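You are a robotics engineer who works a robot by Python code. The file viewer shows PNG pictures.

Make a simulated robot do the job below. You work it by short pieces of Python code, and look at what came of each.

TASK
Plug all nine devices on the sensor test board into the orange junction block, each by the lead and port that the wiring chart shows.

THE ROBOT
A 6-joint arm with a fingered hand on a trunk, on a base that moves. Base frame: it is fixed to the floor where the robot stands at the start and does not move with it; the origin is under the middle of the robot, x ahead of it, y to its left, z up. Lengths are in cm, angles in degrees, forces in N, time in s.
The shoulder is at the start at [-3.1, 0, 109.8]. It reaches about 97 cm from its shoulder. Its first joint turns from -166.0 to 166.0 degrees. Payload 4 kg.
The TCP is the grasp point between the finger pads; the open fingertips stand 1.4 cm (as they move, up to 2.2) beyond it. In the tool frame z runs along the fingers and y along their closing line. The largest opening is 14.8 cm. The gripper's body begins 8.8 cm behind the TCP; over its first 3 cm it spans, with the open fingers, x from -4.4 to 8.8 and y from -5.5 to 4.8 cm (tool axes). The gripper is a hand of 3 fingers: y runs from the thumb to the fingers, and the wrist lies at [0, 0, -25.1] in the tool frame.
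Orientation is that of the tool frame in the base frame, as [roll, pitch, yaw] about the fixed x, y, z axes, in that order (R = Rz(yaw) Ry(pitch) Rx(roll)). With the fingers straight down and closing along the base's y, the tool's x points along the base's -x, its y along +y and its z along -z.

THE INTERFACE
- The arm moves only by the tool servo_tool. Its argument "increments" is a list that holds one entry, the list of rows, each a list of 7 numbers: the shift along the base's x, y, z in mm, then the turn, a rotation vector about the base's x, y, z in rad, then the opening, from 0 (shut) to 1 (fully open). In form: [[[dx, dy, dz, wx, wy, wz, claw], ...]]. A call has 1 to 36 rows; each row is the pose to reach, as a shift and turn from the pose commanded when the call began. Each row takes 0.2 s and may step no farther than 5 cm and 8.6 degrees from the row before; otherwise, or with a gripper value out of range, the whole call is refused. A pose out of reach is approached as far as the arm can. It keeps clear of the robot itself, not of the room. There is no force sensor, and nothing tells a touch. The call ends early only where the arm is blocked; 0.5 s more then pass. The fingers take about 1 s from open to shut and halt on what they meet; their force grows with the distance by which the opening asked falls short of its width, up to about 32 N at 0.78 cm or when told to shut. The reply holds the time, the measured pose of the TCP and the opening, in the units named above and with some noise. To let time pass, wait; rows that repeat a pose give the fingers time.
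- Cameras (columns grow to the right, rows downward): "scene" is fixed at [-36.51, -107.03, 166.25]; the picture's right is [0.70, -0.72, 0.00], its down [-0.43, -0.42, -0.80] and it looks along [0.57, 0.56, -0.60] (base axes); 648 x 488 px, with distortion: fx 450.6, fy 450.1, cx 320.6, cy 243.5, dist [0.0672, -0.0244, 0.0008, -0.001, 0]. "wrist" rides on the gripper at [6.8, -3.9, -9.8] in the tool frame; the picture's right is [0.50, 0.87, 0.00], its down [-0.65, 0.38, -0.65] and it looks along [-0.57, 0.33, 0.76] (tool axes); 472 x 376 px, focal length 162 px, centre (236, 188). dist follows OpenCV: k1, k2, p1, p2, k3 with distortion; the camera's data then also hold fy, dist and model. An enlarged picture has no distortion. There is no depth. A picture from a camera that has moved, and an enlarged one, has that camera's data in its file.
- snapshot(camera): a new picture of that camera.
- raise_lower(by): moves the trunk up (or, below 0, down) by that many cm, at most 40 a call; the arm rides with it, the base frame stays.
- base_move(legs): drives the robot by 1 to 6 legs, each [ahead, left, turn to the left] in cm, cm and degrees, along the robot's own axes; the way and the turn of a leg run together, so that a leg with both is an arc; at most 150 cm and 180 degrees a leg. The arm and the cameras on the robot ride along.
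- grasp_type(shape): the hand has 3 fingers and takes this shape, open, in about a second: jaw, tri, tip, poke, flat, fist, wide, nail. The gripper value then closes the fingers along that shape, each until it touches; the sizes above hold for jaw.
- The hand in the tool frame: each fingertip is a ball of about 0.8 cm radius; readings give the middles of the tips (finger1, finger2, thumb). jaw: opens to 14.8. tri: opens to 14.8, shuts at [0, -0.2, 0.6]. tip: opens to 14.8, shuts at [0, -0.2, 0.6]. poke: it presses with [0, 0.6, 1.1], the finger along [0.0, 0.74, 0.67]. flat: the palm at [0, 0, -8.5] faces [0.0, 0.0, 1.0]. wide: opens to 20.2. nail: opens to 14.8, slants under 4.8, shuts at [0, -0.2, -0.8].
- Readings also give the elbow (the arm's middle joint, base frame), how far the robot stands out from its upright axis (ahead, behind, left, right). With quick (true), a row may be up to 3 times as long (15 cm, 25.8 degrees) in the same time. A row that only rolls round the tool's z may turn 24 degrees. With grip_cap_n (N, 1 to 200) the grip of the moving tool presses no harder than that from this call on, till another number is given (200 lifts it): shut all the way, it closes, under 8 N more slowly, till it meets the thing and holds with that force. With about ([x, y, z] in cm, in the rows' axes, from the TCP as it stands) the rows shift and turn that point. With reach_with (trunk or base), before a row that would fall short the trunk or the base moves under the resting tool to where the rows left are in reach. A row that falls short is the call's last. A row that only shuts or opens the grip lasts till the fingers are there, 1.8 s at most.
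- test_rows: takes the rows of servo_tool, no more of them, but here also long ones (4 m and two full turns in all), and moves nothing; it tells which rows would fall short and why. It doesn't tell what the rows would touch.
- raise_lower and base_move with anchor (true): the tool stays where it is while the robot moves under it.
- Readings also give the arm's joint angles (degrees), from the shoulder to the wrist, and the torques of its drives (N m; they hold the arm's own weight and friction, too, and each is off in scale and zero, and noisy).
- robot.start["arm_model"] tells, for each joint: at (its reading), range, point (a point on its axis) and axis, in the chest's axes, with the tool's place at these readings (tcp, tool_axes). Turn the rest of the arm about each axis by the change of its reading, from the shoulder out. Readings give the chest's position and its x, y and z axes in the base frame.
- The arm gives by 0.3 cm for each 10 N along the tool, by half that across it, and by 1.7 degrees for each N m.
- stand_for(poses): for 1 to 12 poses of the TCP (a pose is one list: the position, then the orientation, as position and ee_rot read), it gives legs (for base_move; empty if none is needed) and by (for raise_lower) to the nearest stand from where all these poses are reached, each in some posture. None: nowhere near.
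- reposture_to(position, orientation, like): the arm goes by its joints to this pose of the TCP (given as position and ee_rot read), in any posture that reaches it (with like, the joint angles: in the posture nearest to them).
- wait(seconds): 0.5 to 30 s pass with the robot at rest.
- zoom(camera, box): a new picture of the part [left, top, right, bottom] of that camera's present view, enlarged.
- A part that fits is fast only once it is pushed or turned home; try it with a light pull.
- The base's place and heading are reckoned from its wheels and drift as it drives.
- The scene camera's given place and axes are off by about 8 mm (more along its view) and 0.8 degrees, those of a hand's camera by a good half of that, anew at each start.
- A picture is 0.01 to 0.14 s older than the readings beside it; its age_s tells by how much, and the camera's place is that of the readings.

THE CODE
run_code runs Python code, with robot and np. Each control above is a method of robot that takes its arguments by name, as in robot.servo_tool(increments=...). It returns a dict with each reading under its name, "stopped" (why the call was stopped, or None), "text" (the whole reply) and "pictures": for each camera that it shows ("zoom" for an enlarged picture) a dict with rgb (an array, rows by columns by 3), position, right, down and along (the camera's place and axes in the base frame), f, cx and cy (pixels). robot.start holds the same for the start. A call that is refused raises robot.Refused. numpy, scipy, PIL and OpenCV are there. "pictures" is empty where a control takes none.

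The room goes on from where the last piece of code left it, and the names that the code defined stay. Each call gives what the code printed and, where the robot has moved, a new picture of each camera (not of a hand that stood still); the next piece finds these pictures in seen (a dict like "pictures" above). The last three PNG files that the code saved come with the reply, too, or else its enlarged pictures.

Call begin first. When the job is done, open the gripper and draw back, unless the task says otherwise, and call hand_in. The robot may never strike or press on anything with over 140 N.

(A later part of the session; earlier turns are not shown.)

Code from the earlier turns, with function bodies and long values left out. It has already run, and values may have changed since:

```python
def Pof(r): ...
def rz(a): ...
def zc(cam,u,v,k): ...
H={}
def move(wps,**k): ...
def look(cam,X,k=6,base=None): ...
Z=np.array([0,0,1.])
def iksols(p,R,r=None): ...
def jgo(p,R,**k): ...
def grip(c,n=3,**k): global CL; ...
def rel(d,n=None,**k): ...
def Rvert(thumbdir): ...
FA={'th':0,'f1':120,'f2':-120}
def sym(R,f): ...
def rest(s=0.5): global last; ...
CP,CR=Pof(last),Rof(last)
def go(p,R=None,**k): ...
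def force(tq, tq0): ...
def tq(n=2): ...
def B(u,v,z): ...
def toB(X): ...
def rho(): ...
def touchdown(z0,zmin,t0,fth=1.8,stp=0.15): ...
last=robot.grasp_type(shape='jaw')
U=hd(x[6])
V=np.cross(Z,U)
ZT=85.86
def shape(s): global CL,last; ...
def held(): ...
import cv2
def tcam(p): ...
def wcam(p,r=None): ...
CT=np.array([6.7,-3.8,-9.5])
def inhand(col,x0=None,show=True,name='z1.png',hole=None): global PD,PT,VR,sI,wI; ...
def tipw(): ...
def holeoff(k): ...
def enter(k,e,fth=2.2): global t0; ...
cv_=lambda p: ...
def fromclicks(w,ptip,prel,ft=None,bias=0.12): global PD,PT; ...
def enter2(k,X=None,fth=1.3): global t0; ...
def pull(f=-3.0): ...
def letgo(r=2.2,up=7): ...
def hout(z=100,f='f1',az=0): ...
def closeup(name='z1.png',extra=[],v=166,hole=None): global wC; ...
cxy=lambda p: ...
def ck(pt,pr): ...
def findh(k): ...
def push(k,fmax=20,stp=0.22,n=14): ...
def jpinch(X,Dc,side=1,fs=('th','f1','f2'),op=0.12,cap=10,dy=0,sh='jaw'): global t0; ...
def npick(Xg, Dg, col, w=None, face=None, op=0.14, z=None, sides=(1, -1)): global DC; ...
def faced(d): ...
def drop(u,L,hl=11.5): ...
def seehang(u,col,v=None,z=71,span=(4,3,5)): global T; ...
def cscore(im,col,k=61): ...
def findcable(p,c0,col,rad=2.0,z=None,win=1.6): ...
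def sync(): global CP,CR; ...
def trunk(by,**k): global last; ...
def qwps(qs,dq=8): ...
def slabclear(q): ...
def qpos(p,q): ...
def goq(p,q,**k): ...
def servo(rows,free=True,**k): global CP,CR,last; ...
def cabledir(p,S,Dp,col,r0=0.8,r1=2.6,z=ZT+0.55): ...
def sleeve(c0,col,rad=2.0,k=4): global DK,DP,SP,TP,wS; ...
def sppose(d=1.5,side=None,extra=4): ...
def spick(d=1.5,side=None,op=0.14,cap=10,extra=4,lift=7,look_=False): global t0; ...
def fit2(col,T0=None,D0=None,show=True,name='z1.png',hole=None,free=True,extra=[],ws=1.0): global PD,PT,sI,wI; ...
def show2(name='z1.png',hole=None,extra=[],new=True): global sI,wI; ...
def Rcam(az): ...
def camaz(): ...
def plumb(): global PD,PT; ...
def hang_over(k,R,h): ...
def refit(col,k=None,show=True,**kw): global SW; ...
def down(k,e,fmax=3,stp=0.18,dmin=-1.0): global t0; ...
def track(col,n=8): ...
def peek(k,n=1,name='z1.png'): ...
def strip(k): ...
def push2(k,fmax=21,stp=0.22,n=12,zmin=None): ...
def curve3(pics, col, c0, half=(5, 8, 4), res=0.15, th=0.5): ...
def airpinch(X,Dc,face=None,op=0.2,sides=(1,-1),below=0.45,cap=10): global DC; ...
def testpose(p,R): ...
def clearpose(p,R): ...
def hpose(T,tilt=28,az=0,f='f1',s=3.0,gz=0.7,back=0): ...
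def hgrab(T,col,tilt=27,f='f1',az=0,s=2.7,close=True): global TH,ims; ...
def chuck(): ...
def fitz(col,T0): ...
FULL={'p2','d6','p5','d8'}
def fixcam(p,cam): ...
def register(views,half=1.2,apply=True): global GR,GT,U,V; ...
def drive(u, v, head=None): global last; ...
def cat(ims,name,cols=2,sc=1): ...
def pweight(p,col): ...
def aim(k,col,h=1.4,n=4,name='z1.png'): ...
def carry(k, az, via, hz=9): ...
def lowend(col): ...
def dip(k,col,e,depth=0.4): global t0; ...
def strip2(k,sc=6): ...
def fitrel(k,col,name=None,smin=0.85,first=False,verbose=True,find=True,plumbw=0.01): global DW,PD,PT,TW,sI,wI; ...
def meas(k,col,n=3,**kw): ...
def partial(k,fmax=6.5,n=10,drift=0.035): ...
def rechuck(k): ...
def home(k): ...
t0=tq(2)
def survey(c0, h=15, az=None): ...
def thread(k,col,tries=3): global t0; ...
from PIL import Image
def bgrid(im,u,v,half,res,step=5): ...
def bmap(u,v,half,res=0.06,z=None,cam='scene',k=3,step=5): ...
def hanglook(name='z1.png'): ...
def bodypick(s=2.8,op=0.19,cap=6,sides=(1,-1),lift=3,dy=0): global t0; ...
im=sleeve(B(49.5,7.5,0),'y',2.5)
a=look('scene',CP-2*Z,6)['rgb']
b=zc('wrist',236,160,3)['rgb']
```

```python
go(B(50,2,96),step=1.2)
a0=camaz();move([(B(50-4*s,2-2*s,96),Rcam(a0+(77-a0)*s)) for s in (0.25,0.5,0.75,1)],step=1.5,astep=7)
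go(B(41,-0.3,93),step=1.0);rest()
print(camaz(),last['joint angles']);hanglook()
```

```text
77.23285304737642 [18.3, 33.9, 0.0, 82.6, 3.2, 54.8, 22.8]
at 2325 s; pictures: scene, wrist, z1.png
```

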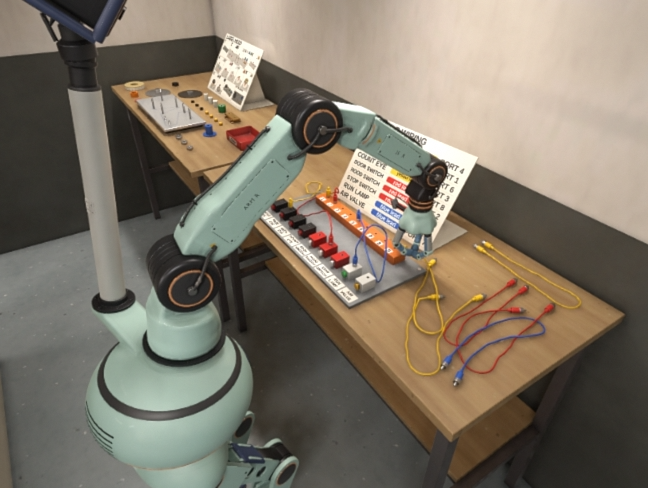

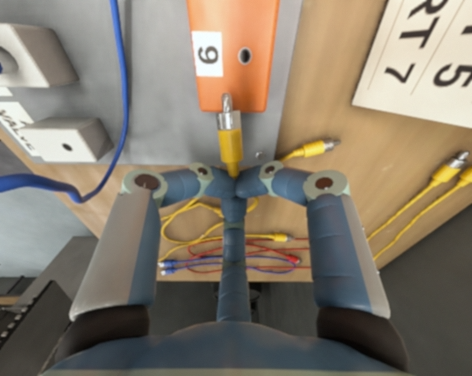

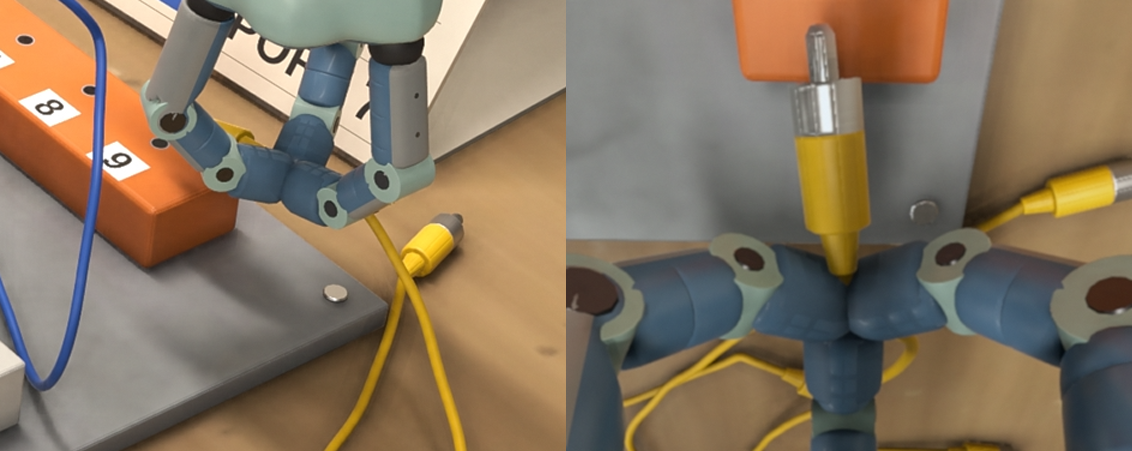

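```python
go(B(40.3,-0.3,90.6),step=0.6);rest();t0=tq(3);ims=[];log=[]
for i in range(5):
    rel([0,0,-0.45],free=False);F=force(tq(2),t0);log.append('%.2f/%.1f'%(Pof(last)[2],F[2]))
    ims.append(zc('wrist',236,140,3)['rgb'][:,120:352])
    if F[2]>6: break
s1=look('scene',CP,6)['rgb'][56:432,88:560]
go(B(40.8,-0.3,96),step=1.0,free=False);rest(1);ims.append(zc('wrist',236,140,3)['rgb'][:,120:352])
print(log,rho());cat(ims,'z1.png',6,1);cat([s1,look('scene',CP,6)['rgb'][56:432,88:560]],'z2.png',2,1.2)
```

```text
['90.05/0.4', '89.62/0.6', '89.20/-0.1', '88.68/-0.2', '88.48/-0.6'] [0.88 0.78 0.6 ]
at 2340 s; pictures: scene, wrist, z1.png, z2.png
```

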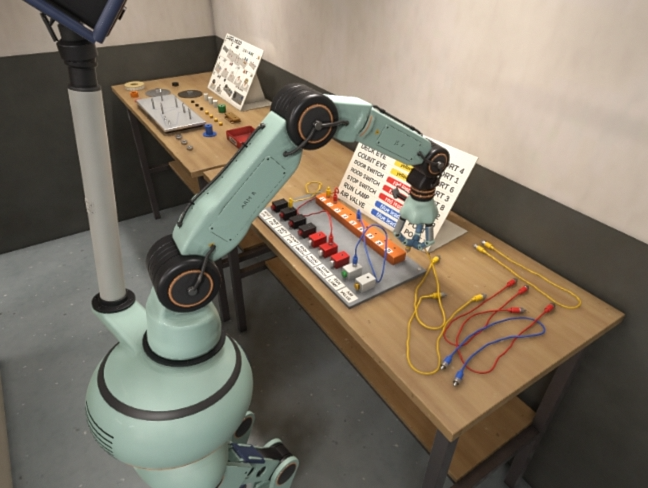

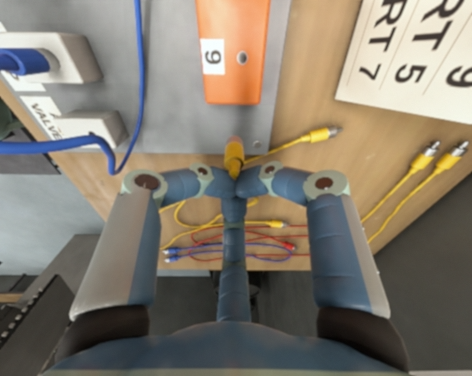

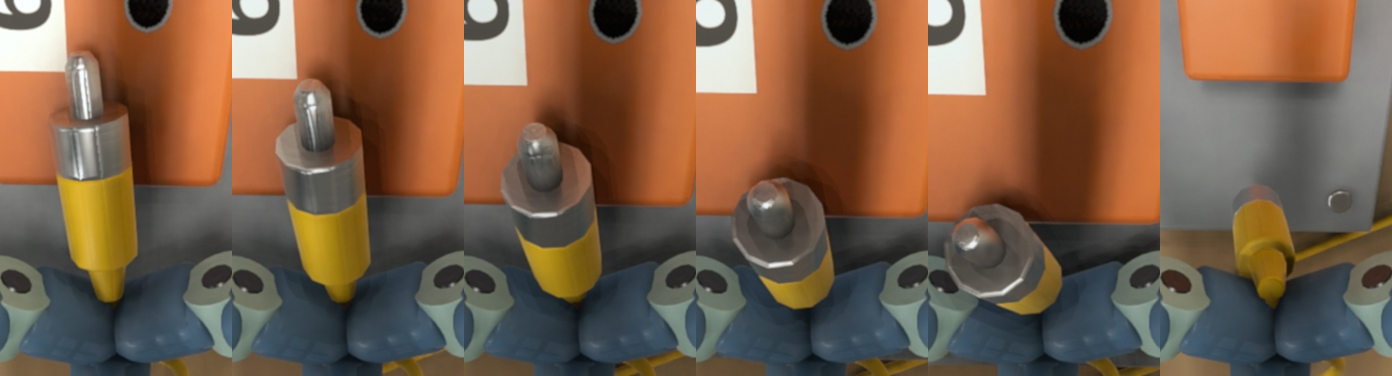

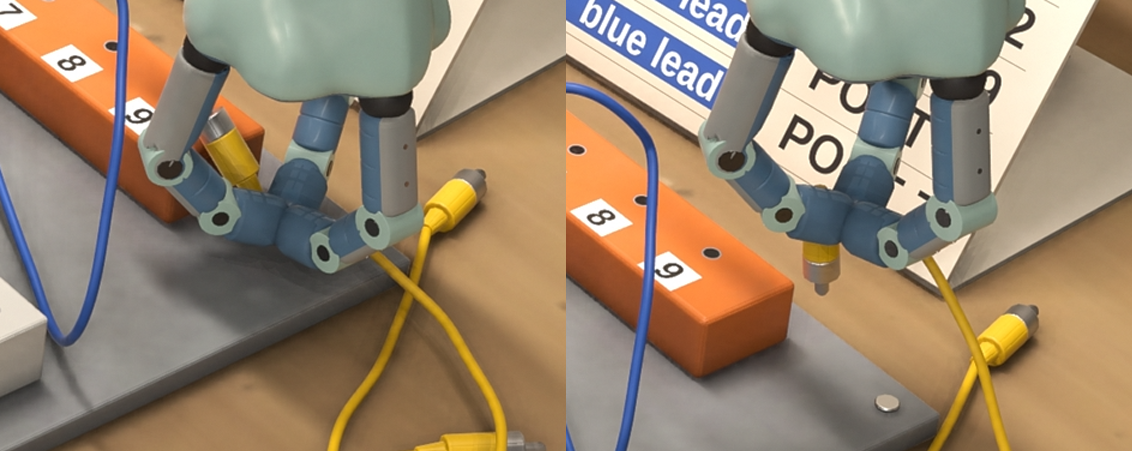

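```python
a=look('scene',B(52,-6,88),3.5)['rgb']
move([(B(46,-2,102),CR),(B(53,-8,112),CR)],step=1.5);rest(1)
b=look('scene',B(52,-6,95),2.6)['rgb'];cat([a,b],'z1.png',2,1.3)
```

```text
at 2350 s; pictures: scene, wrist, z1.png
```

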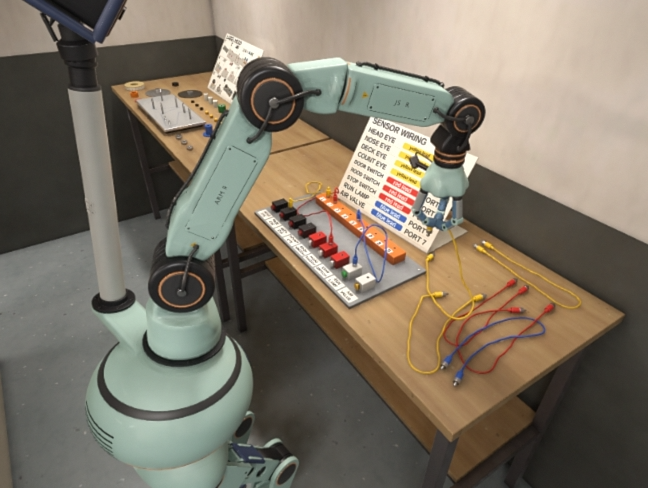

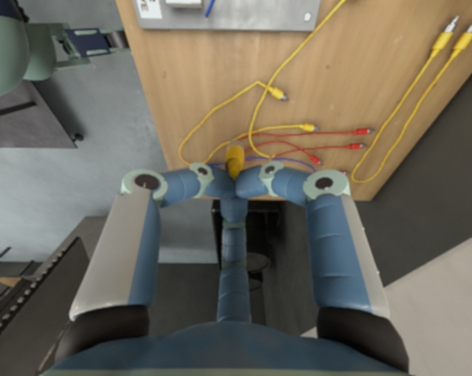

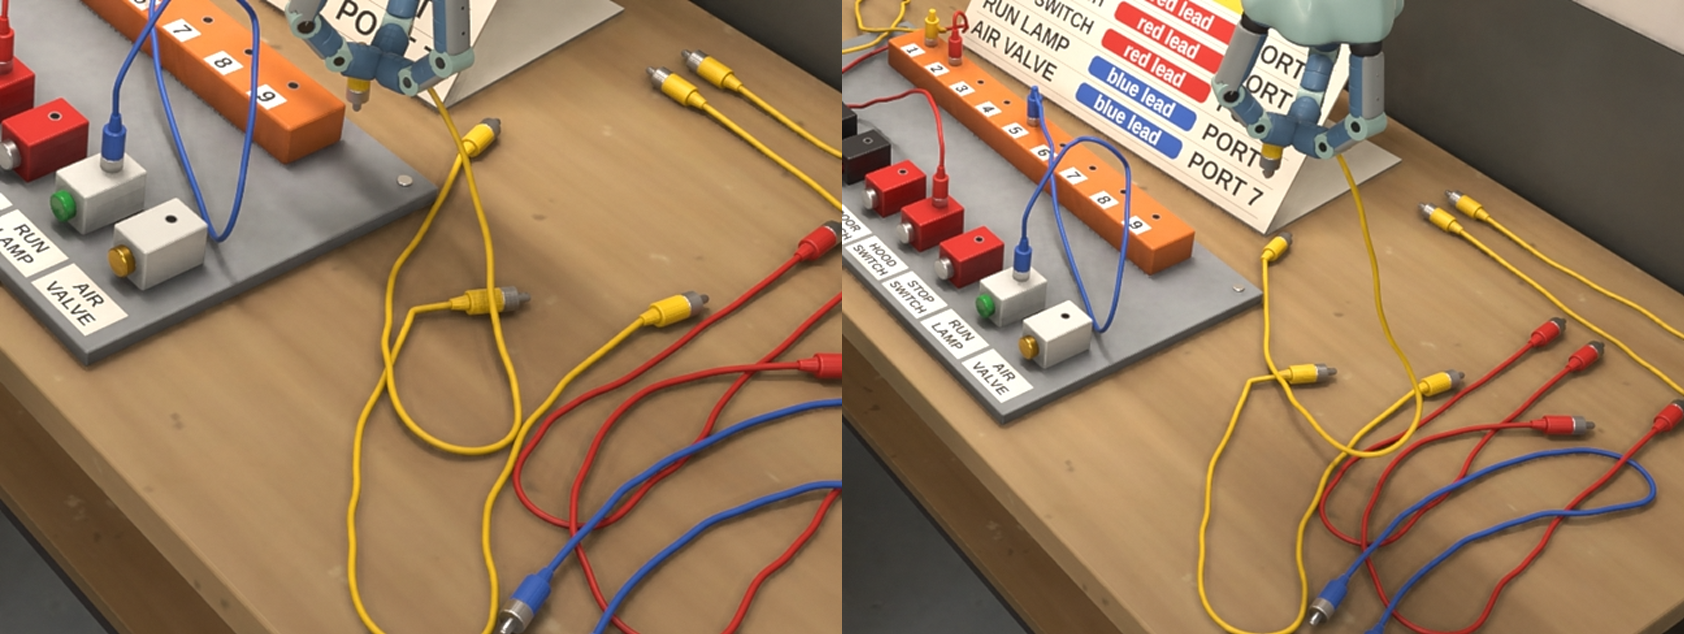

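```python
SW=np.array([1.3,-0.75,-0.4]);k='d4'
carry(k,107,[B(45,-5,112),B(30,-4,112),B(15,-6,109)],hz=8)
def boardlook(name='z1.png'):
    a=look('scene',B(25,-4,91),2.8)['rgb'];b=look('scene',H[k]+3*Z,6)['rgb'];cat([a,b],name,2,1.3)
boardlook()
```

```text
over d4 turned 30 [-15.5, 21.5, 0.0, 99.5, -3.4, 50.4, 29.9] [0.88 0.78 0.6 ]
at 2365 s; pictures: scene, wrist, z1.png
```

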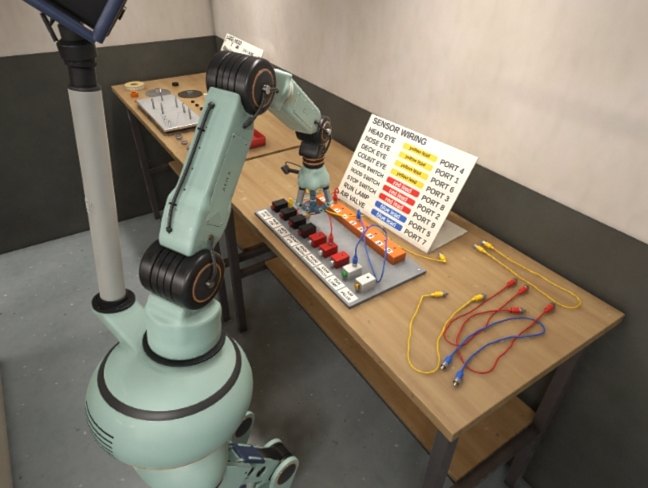

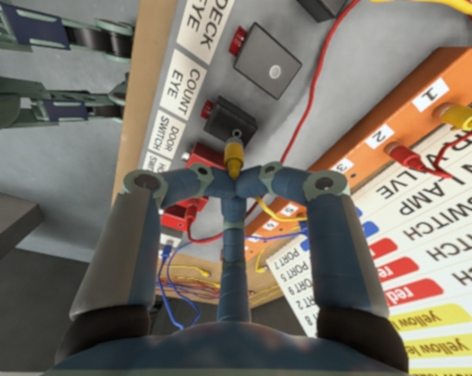

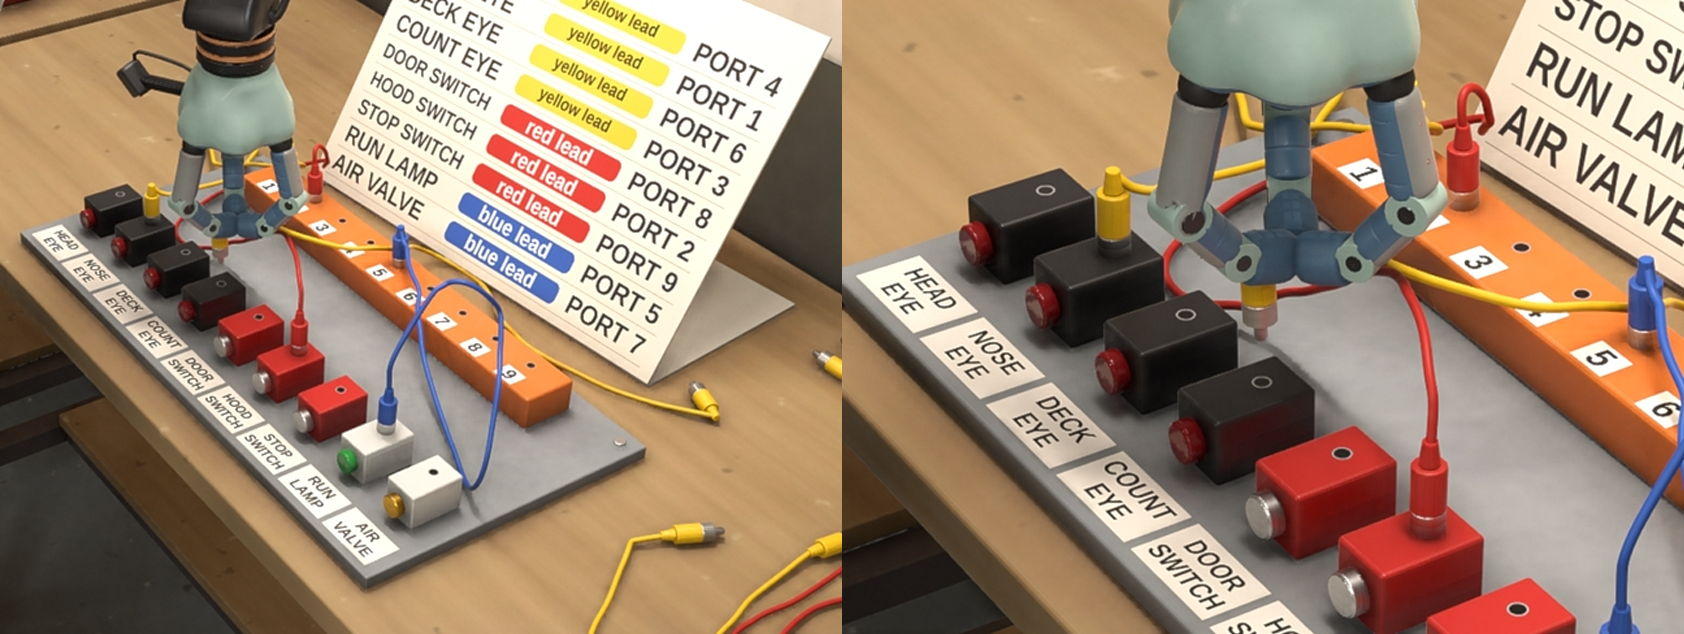

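```python
ok=thread(k,'y',3)
```

```text
tip-hole U -0.02 V -0.28 z 2.11 sd 0.01 lean [-1.5 -1.6]
  tip-hole U 0.01 V -0.07 z 1.52 sd 0.00 lean [-0.8 -1.1]
  tip-hole U -0.04 V 0.07 z 0.62 sd 0.00 lean [-1.3 -1.4]
  tip-hole U 0.12 V -0.67 z 0.01 sd 0.00 lean [ -1.5 -11.5]
try 0 OUT [-0.41 -0.04] F 1.0
  tip-hole U -0.04 V 0.04 z 1.45 sd 0.04 lean [-2.6 -1.4]
  tip-hole U 0.07 V 0.10 z 0.53 sd 0.00 lean [-1.5 -0.4]
  tip-hole U -0.07 V -0.04 z -0.05 sd 0.00 lean [-4.  -0.9]
try 1 IN [0.04 0.02] F 1.2
at 2438 s; pictures: scene, wrist, z1.png
```

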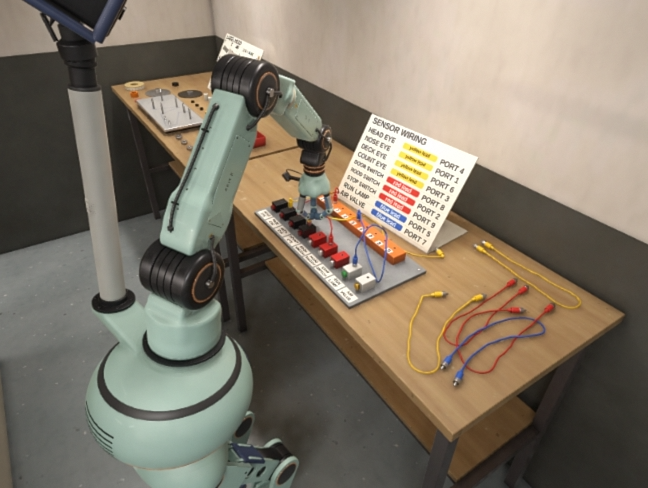

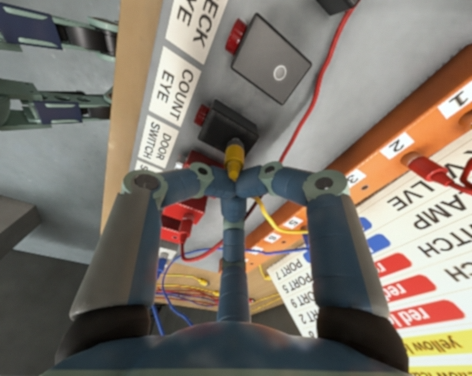

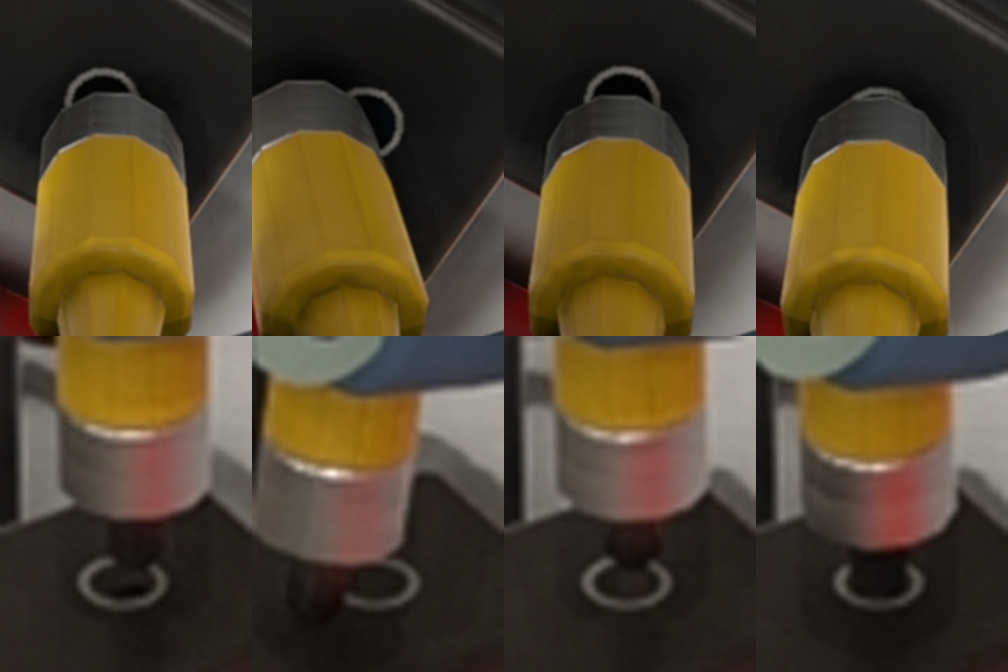

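```python
ims,F=partial(k)
br=lambda L:[np.clip(i*1.4,0,255).astype(np.uint8) for i in L]
cat(br(ims)+[cv2.resize(zc('wrist',236,170,5)['rgb'][:,120:352],(224,350))],'z1.png',8)
```

```text
partial 3.34/1.6 3.23/2.5 3.26/3.1 3.07/4.2 2.82/5.6 2.81/5.4 2.48/6.0 2.44/7.8 [0.73 0.73 0.6 ]
at 2447 s; pictures: scene, wrist, z1.png
```

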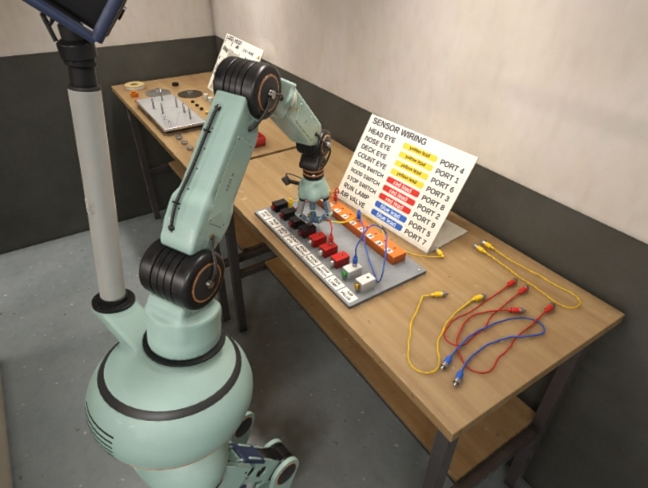

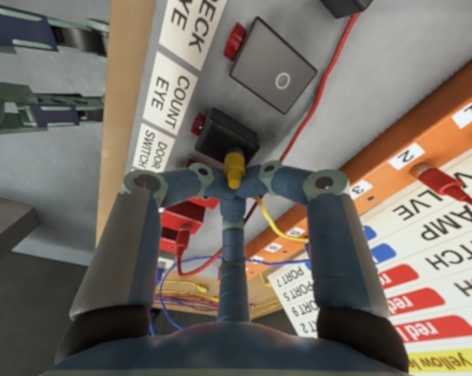

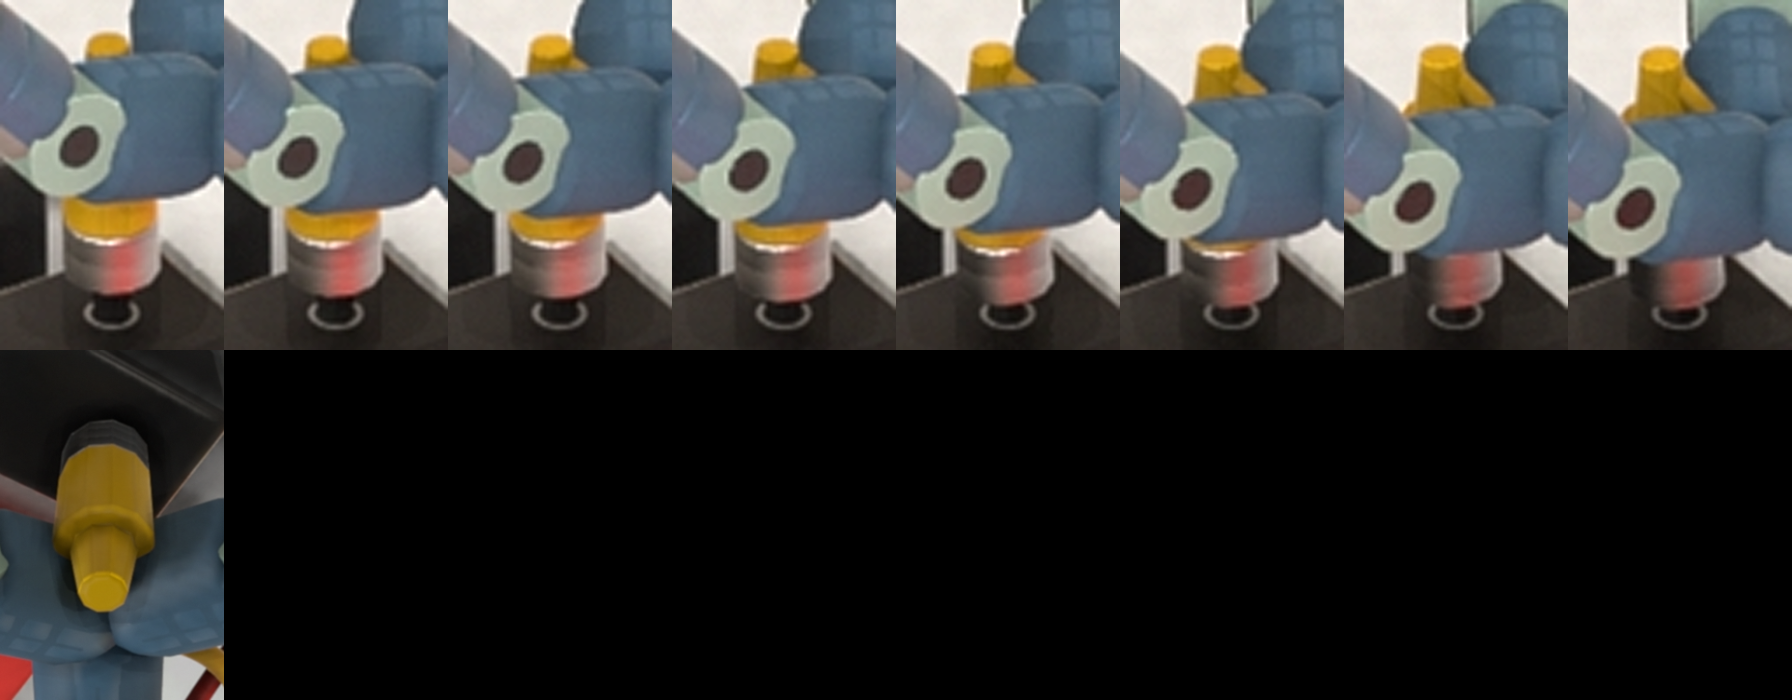

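```python
ims=rechuck(k);cat(ims,'z1.png',2,1.6)
```

```text
at 2452 s; pictures: scene, wrist, z1.png
```

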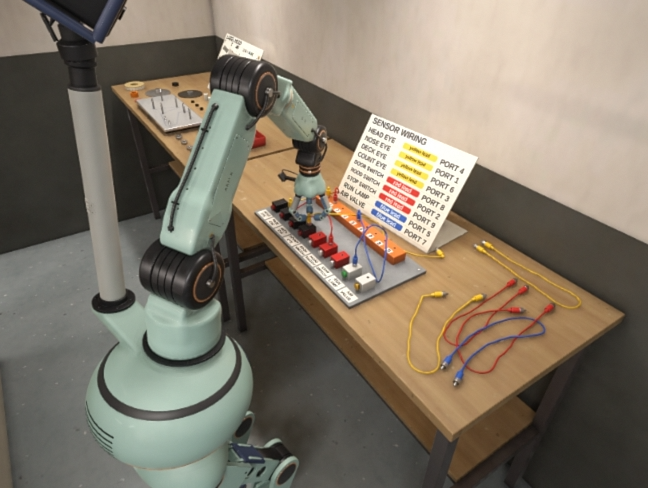

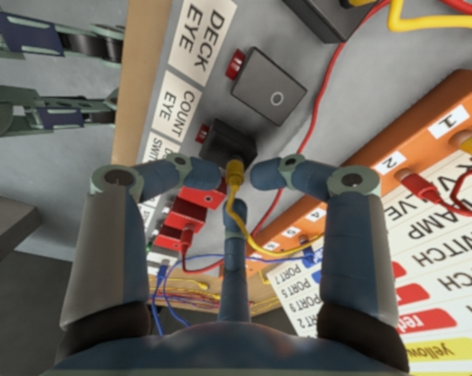

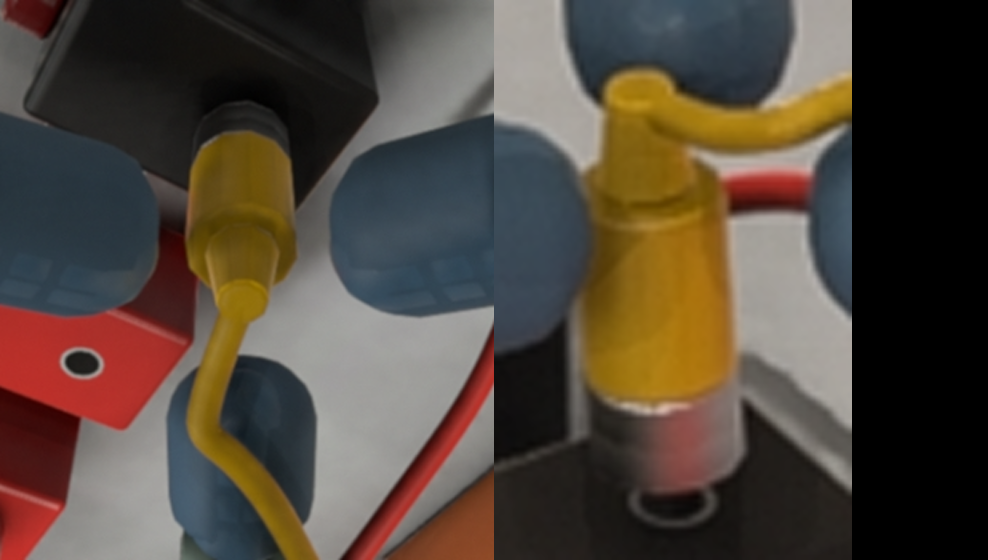

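```python
ims,z,F=home(k);cat(br(ims)+[cv2.resize(zc('wrist',236,185,5)['rgb'][:,120:352],(224,350))],'z1.png',8)
if F[2]>18 and z<2.95:
    ok=pull()
```

```text
chuck [1.31 1.09 1.24]
push2 3.35/7.7 3.18/10.0 3.20/12.8 2.81/9.7 2.82/14.5 2.77/19.1 2.76/23.7 [-1.98 -0.56 23.66] [1.39 1.18 1.17]
pull 92.79/13.7 92.82/7.0 92.85/2.2 92.79/0.9 92.80/0.0 92.95/-6.0 FAST
at 2469 s; pictures: scene, wrist, z1.png
```

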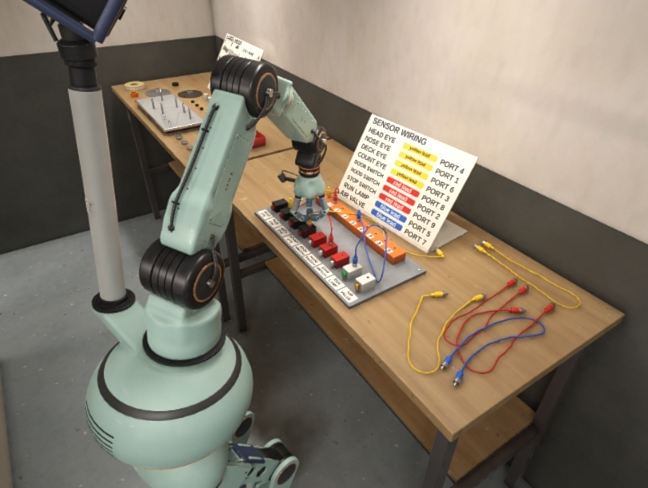

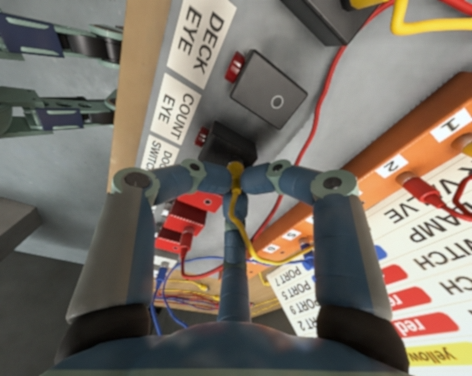

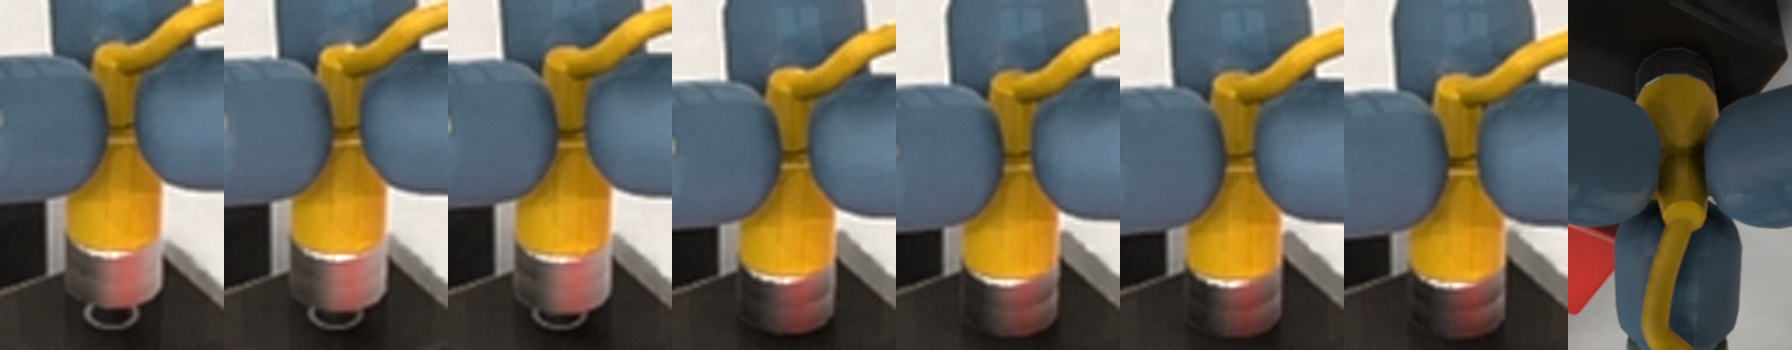

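```python
letgo(4.2,8);FULL.add(k)
a=look('scene',B(20,-4,91),3.2)['rgb']
go(B(14,-10,112));shape('jaw');jgo(B(44,-2,112),Rcam(167),claw=1.0);go(B(46,4,102));rest()
m=bmap(42,6,13,0.04,cam='wrist',k=2.5);cat([a,m],'z1.png',2,1.2)
```

```text
at 2481 s; pictures: scene, wrist, z1.png
```

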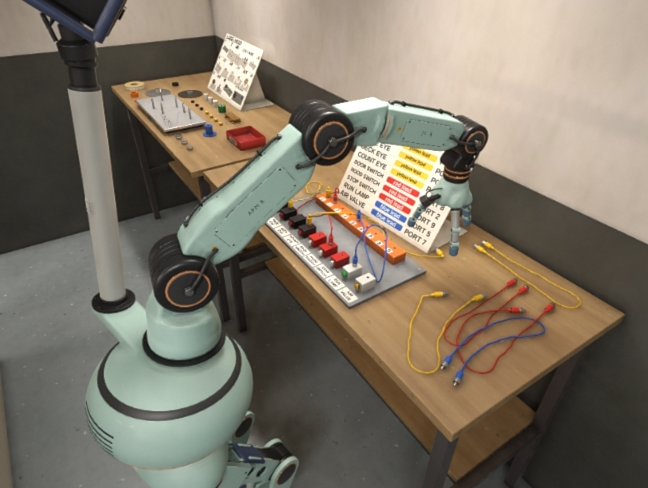

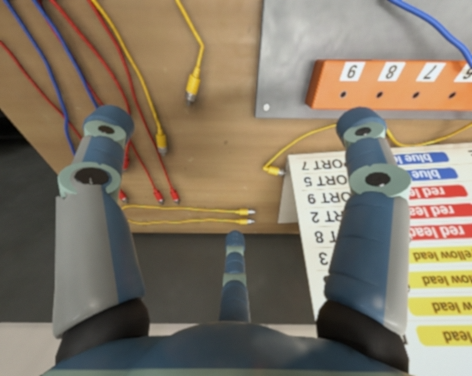

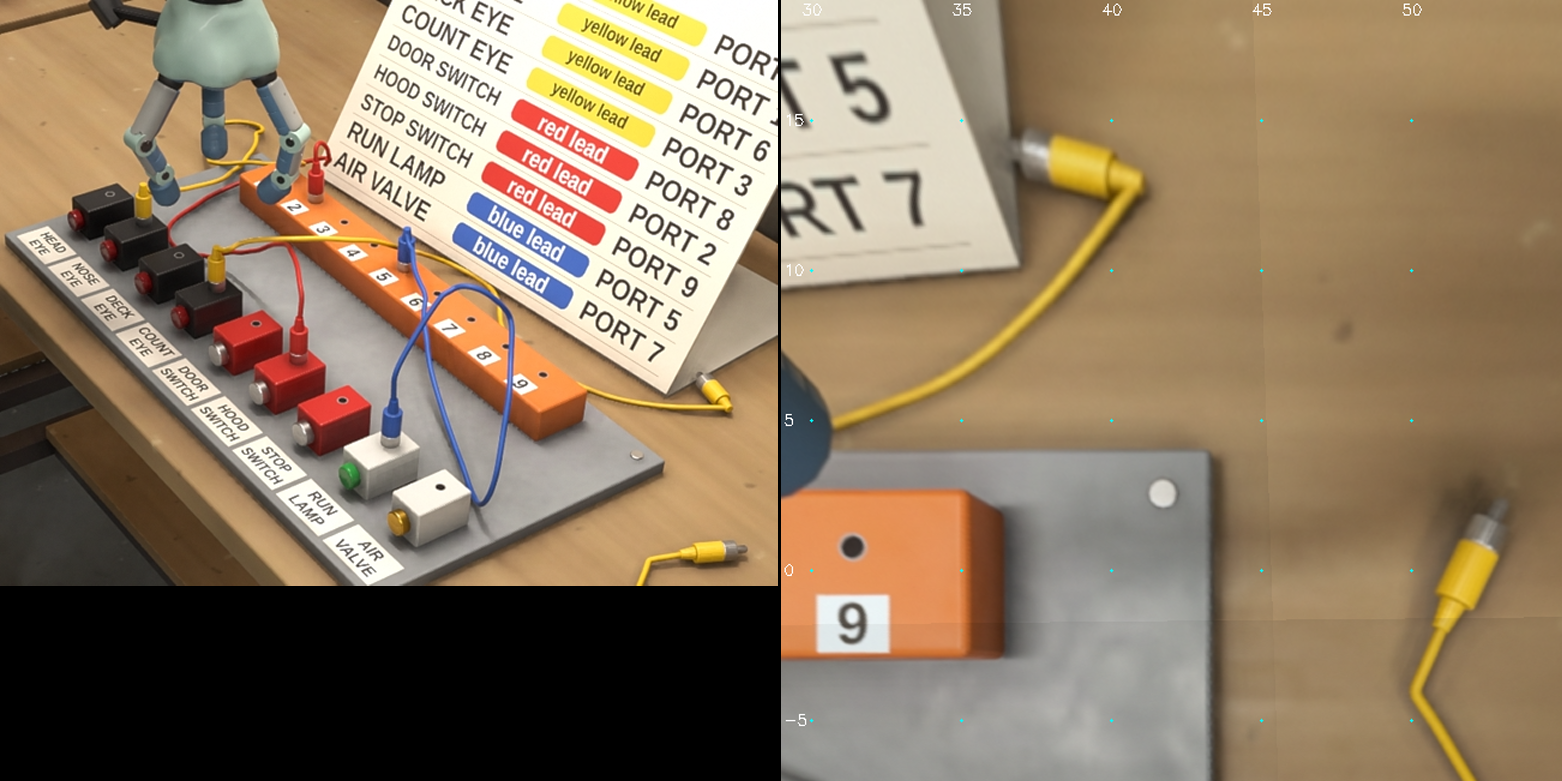

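```python
im=sleeve(B(38.7,13.6,0),'y',2.0);print(toB(SP),toB(TP))
def Rtilt(a,t):
    # wrist leans toward horizontal direction a by t degrees; tool y on the low side
    t=np.radians(t);z=-np.sin(t)*a-np.cos(t)*Z;y=np.cos(t)*a-np.sin(t)*Z;return np.array([np.cross(y,z),y,z]).T
a=rz(-12)@(-DP);R0=Rtilt(a,38);X=TP-3.1*DP
for ff in FA:
    R=sym(R0,ff);c=R@CT;print(ff,'cam',(c@U).round(1),(c@V).round(1),c[2].round(1),iksols(X+1.5*Z,R),iksols(X+8*Z+4*a,R))
Image.fromarray(im).save('z1.png')
```

```text
plug tip [ 66.3  -56.71  86.56] dir 61 fit 0.93 cable dir 126 score 0.62 bend 115
[41.08 12.59 86.56] [36.56 13.87 86.56]
th cam 5.6 4.6 9.8 [27.95 55.93  0.   57.76 49.56 59.32 76.89] [31.81 49.34  0.   60.36 47.8  64.64 77.6 ]
f1 cam -0.6 -7.2 9.9 [ 27.96  55.93   0.    57.76  49.56  59.31 -43.12] [ 31.82  49.31   0.    60.44  47.82  64.59 -42.45]
f2 cam 10.5 -5.6 2.7 [  27.95   55.93    0.     57.75   49.56   59.31 -163.11] [  31.81   49.35    0.     60.35   47.8    64.64 -162.4 ]
at 2481 s; pictures: z1.png
```

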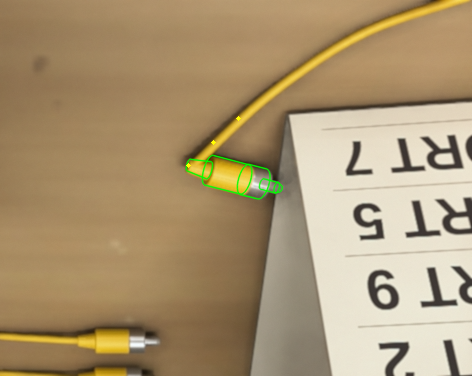

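```python
R=sym(R0,'f1');P=X+1.33*Z-R0@np.array([0,0.4,0.6])
go(B(48,5,101),claw=0.0);jgo(P+8*Z+5*a,R,claw=0.0);go(P+2*Z+1*a,R);go(P+0.9*Z,R,step=0.5);rest();t0=tq(2)
s1=look('scene',X+2*Z,6)['rgb'][56:432,88:560];w1=zc('wrist',236,200,3)['rgb']
F=touchdown(P[2]+0.35,P[2]-0.5,t0,2.2,0.12);print(F,Pof(last)-P)
cat([s1,w1,look('scene',X+2*Z,6)['rgb'][56:432,88:560],zc('wrist',236,200,3)['rgb']],'z1.png',2,1.3)
```

```text
[-0.09  0.51  2.34] [-0.01  0.    0.33]
at 2492 s; pictures: scene, wrist, z1.png
```

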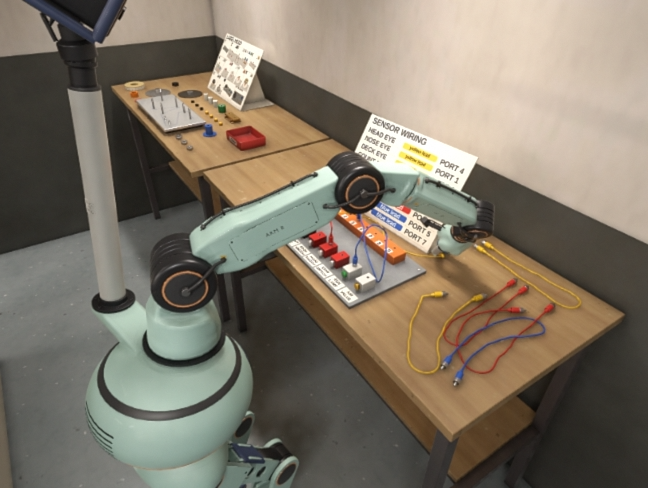

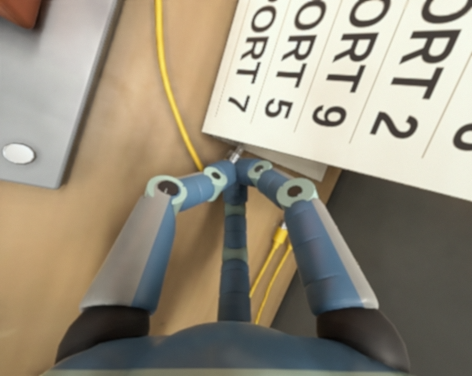

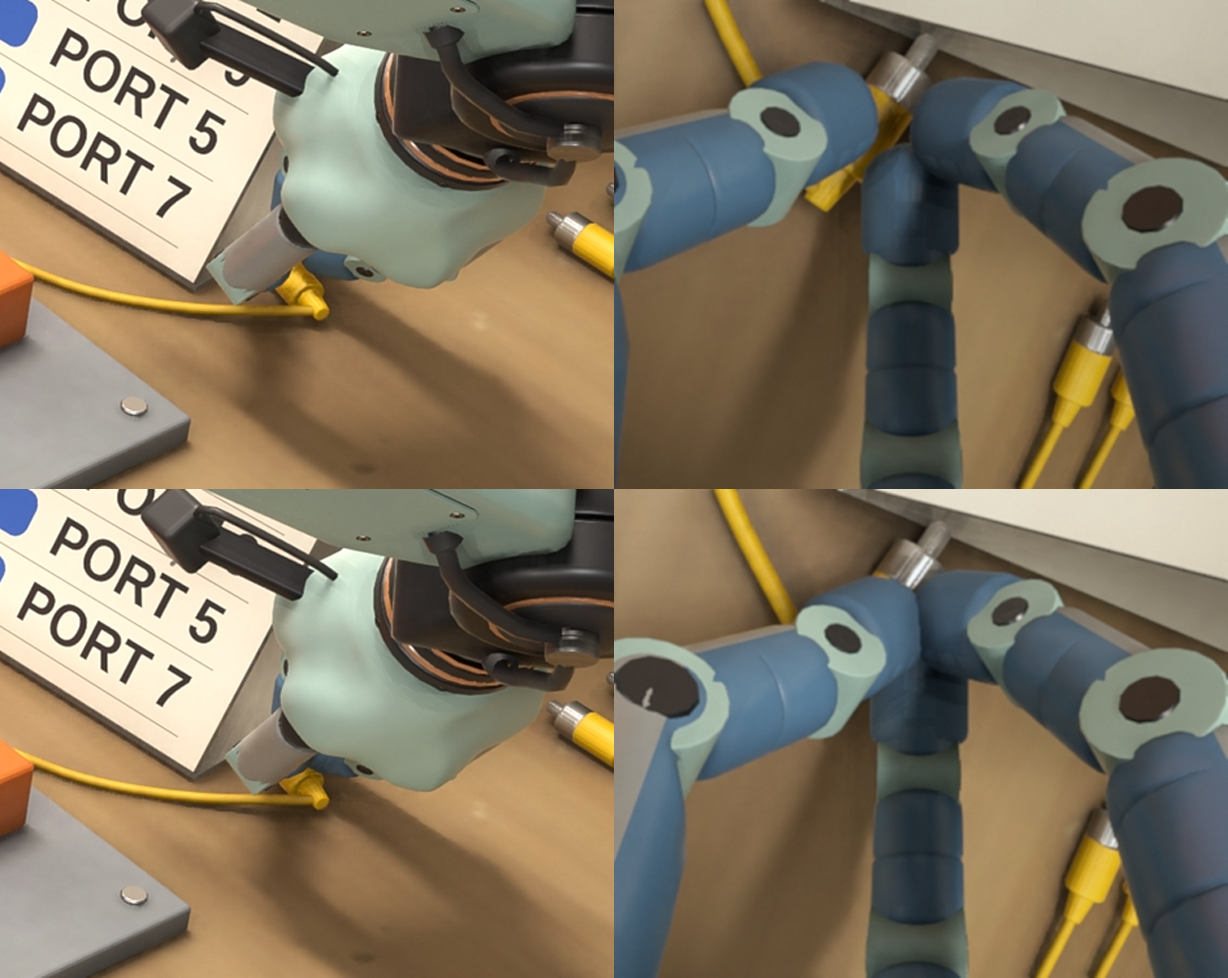

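```python
rel([0,0,-0.15],free=False);print(force(tq(2),t0))
ims=[]
for i in range(3):
    rel(1.8*rz(-8*i)@(-DP),n=4,free=False);print(force(tq(1),t0));ims.append(zc('wrist',236,180,3)['rgb'])
rel(3*Z+1*a,n=4,free=False);rel(5*Z+3*a,n=3);ims.append(look('scene',B(43,10,ZT),6)['rgb'][56:432,88:560]);cat(ims,'z1.png',4,1)
```

```text
[-0.02  0.41  4.73]
[ 0.13 -0.04 -0.28]
[ 0.15  0.38 -0.43]
[ 0.34 -0.03  0.02]
at 2499 s; pictures: scene, wrist, z1.png
```

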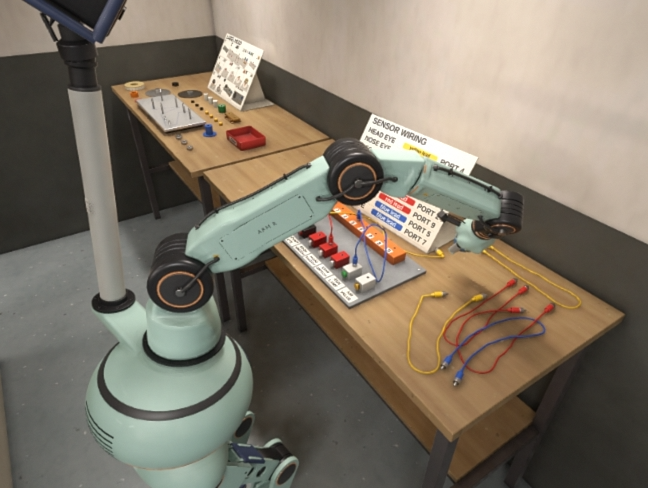

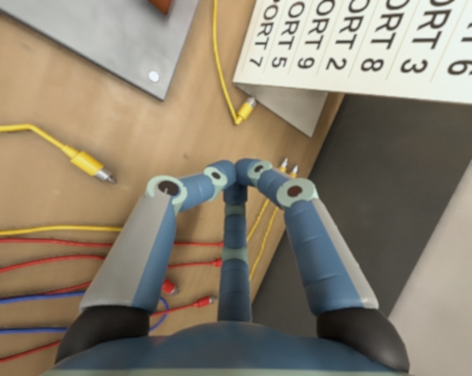

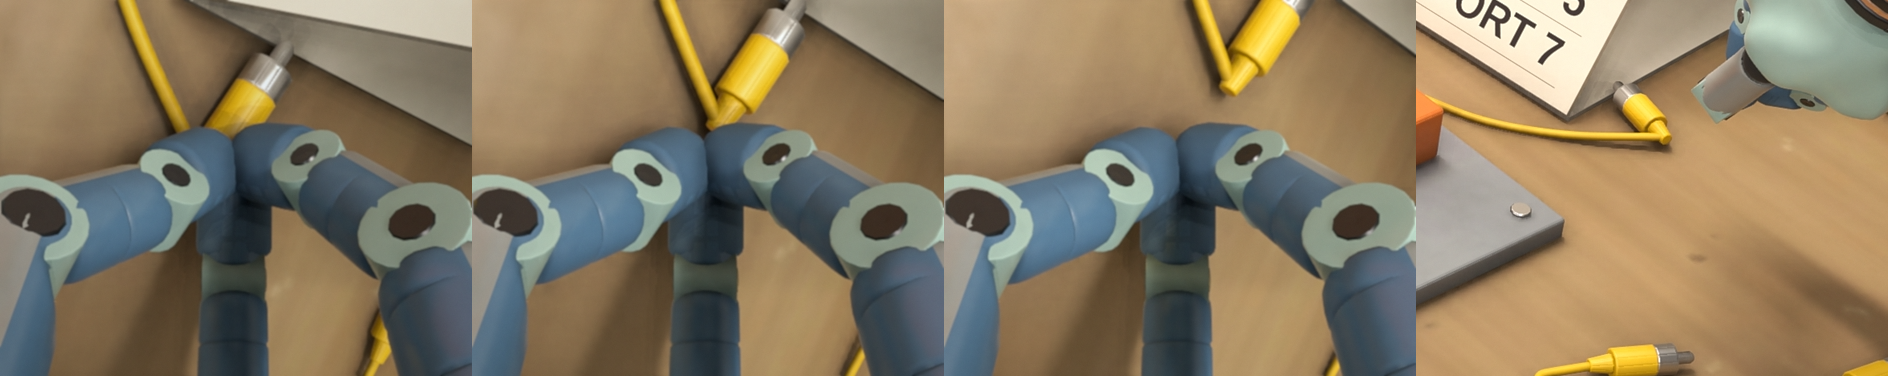

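```python
a=rz(-5)@(-DP);R0=Rtilt(a,42);R=sym(R0,'f1');X=TP-3.0*DP
go(CP,R,claw=0.2,grip_cap_n=8);grip(0.2,n=3);ft=np.array(last['fingertips']);print(ft)
tw=ft@R.T;lo=np.argsort(tw[:,2])[:2];mid=tw[lo].mean(0)
P=np.r_[(X+0.2*a)[:2],ZT+0.85]-mid
go(P+3*Z+1.5*a,R);go(P+1.0*Z,R,step=0.6);rest();t0=tq(2)
F=touchdown(P[2]+0.4,P[2]-0.3,t0,1.5,0.12);print(F,Pof(last)-P)
ims=[zc('wrist',236,180,3)['rgb']]
grip(0,n=4,grip_cap_n=8);print(rho());ims.append(zc('wrist',236,180,3)['rgb'])
rel(2*a+0.1*Z,n=4,free=False);ims.append(zc('wrist',236,180,3)['rgb']);print(rho());cat(ims,'z1.png',3,1.2)
```

```text
[[ 2.    1.11  0.55]
 [-2.08  1.18  0.59]
 [-0.04 -2.17  0.59]]
[-0.54  0.86  2.4 ] [-0.03  0.04  0.22]
[0.46 1.14 1.38]
[0.32 1.13 1.31]
at 2510 s; pictures: scene, wrist, z1.png
```

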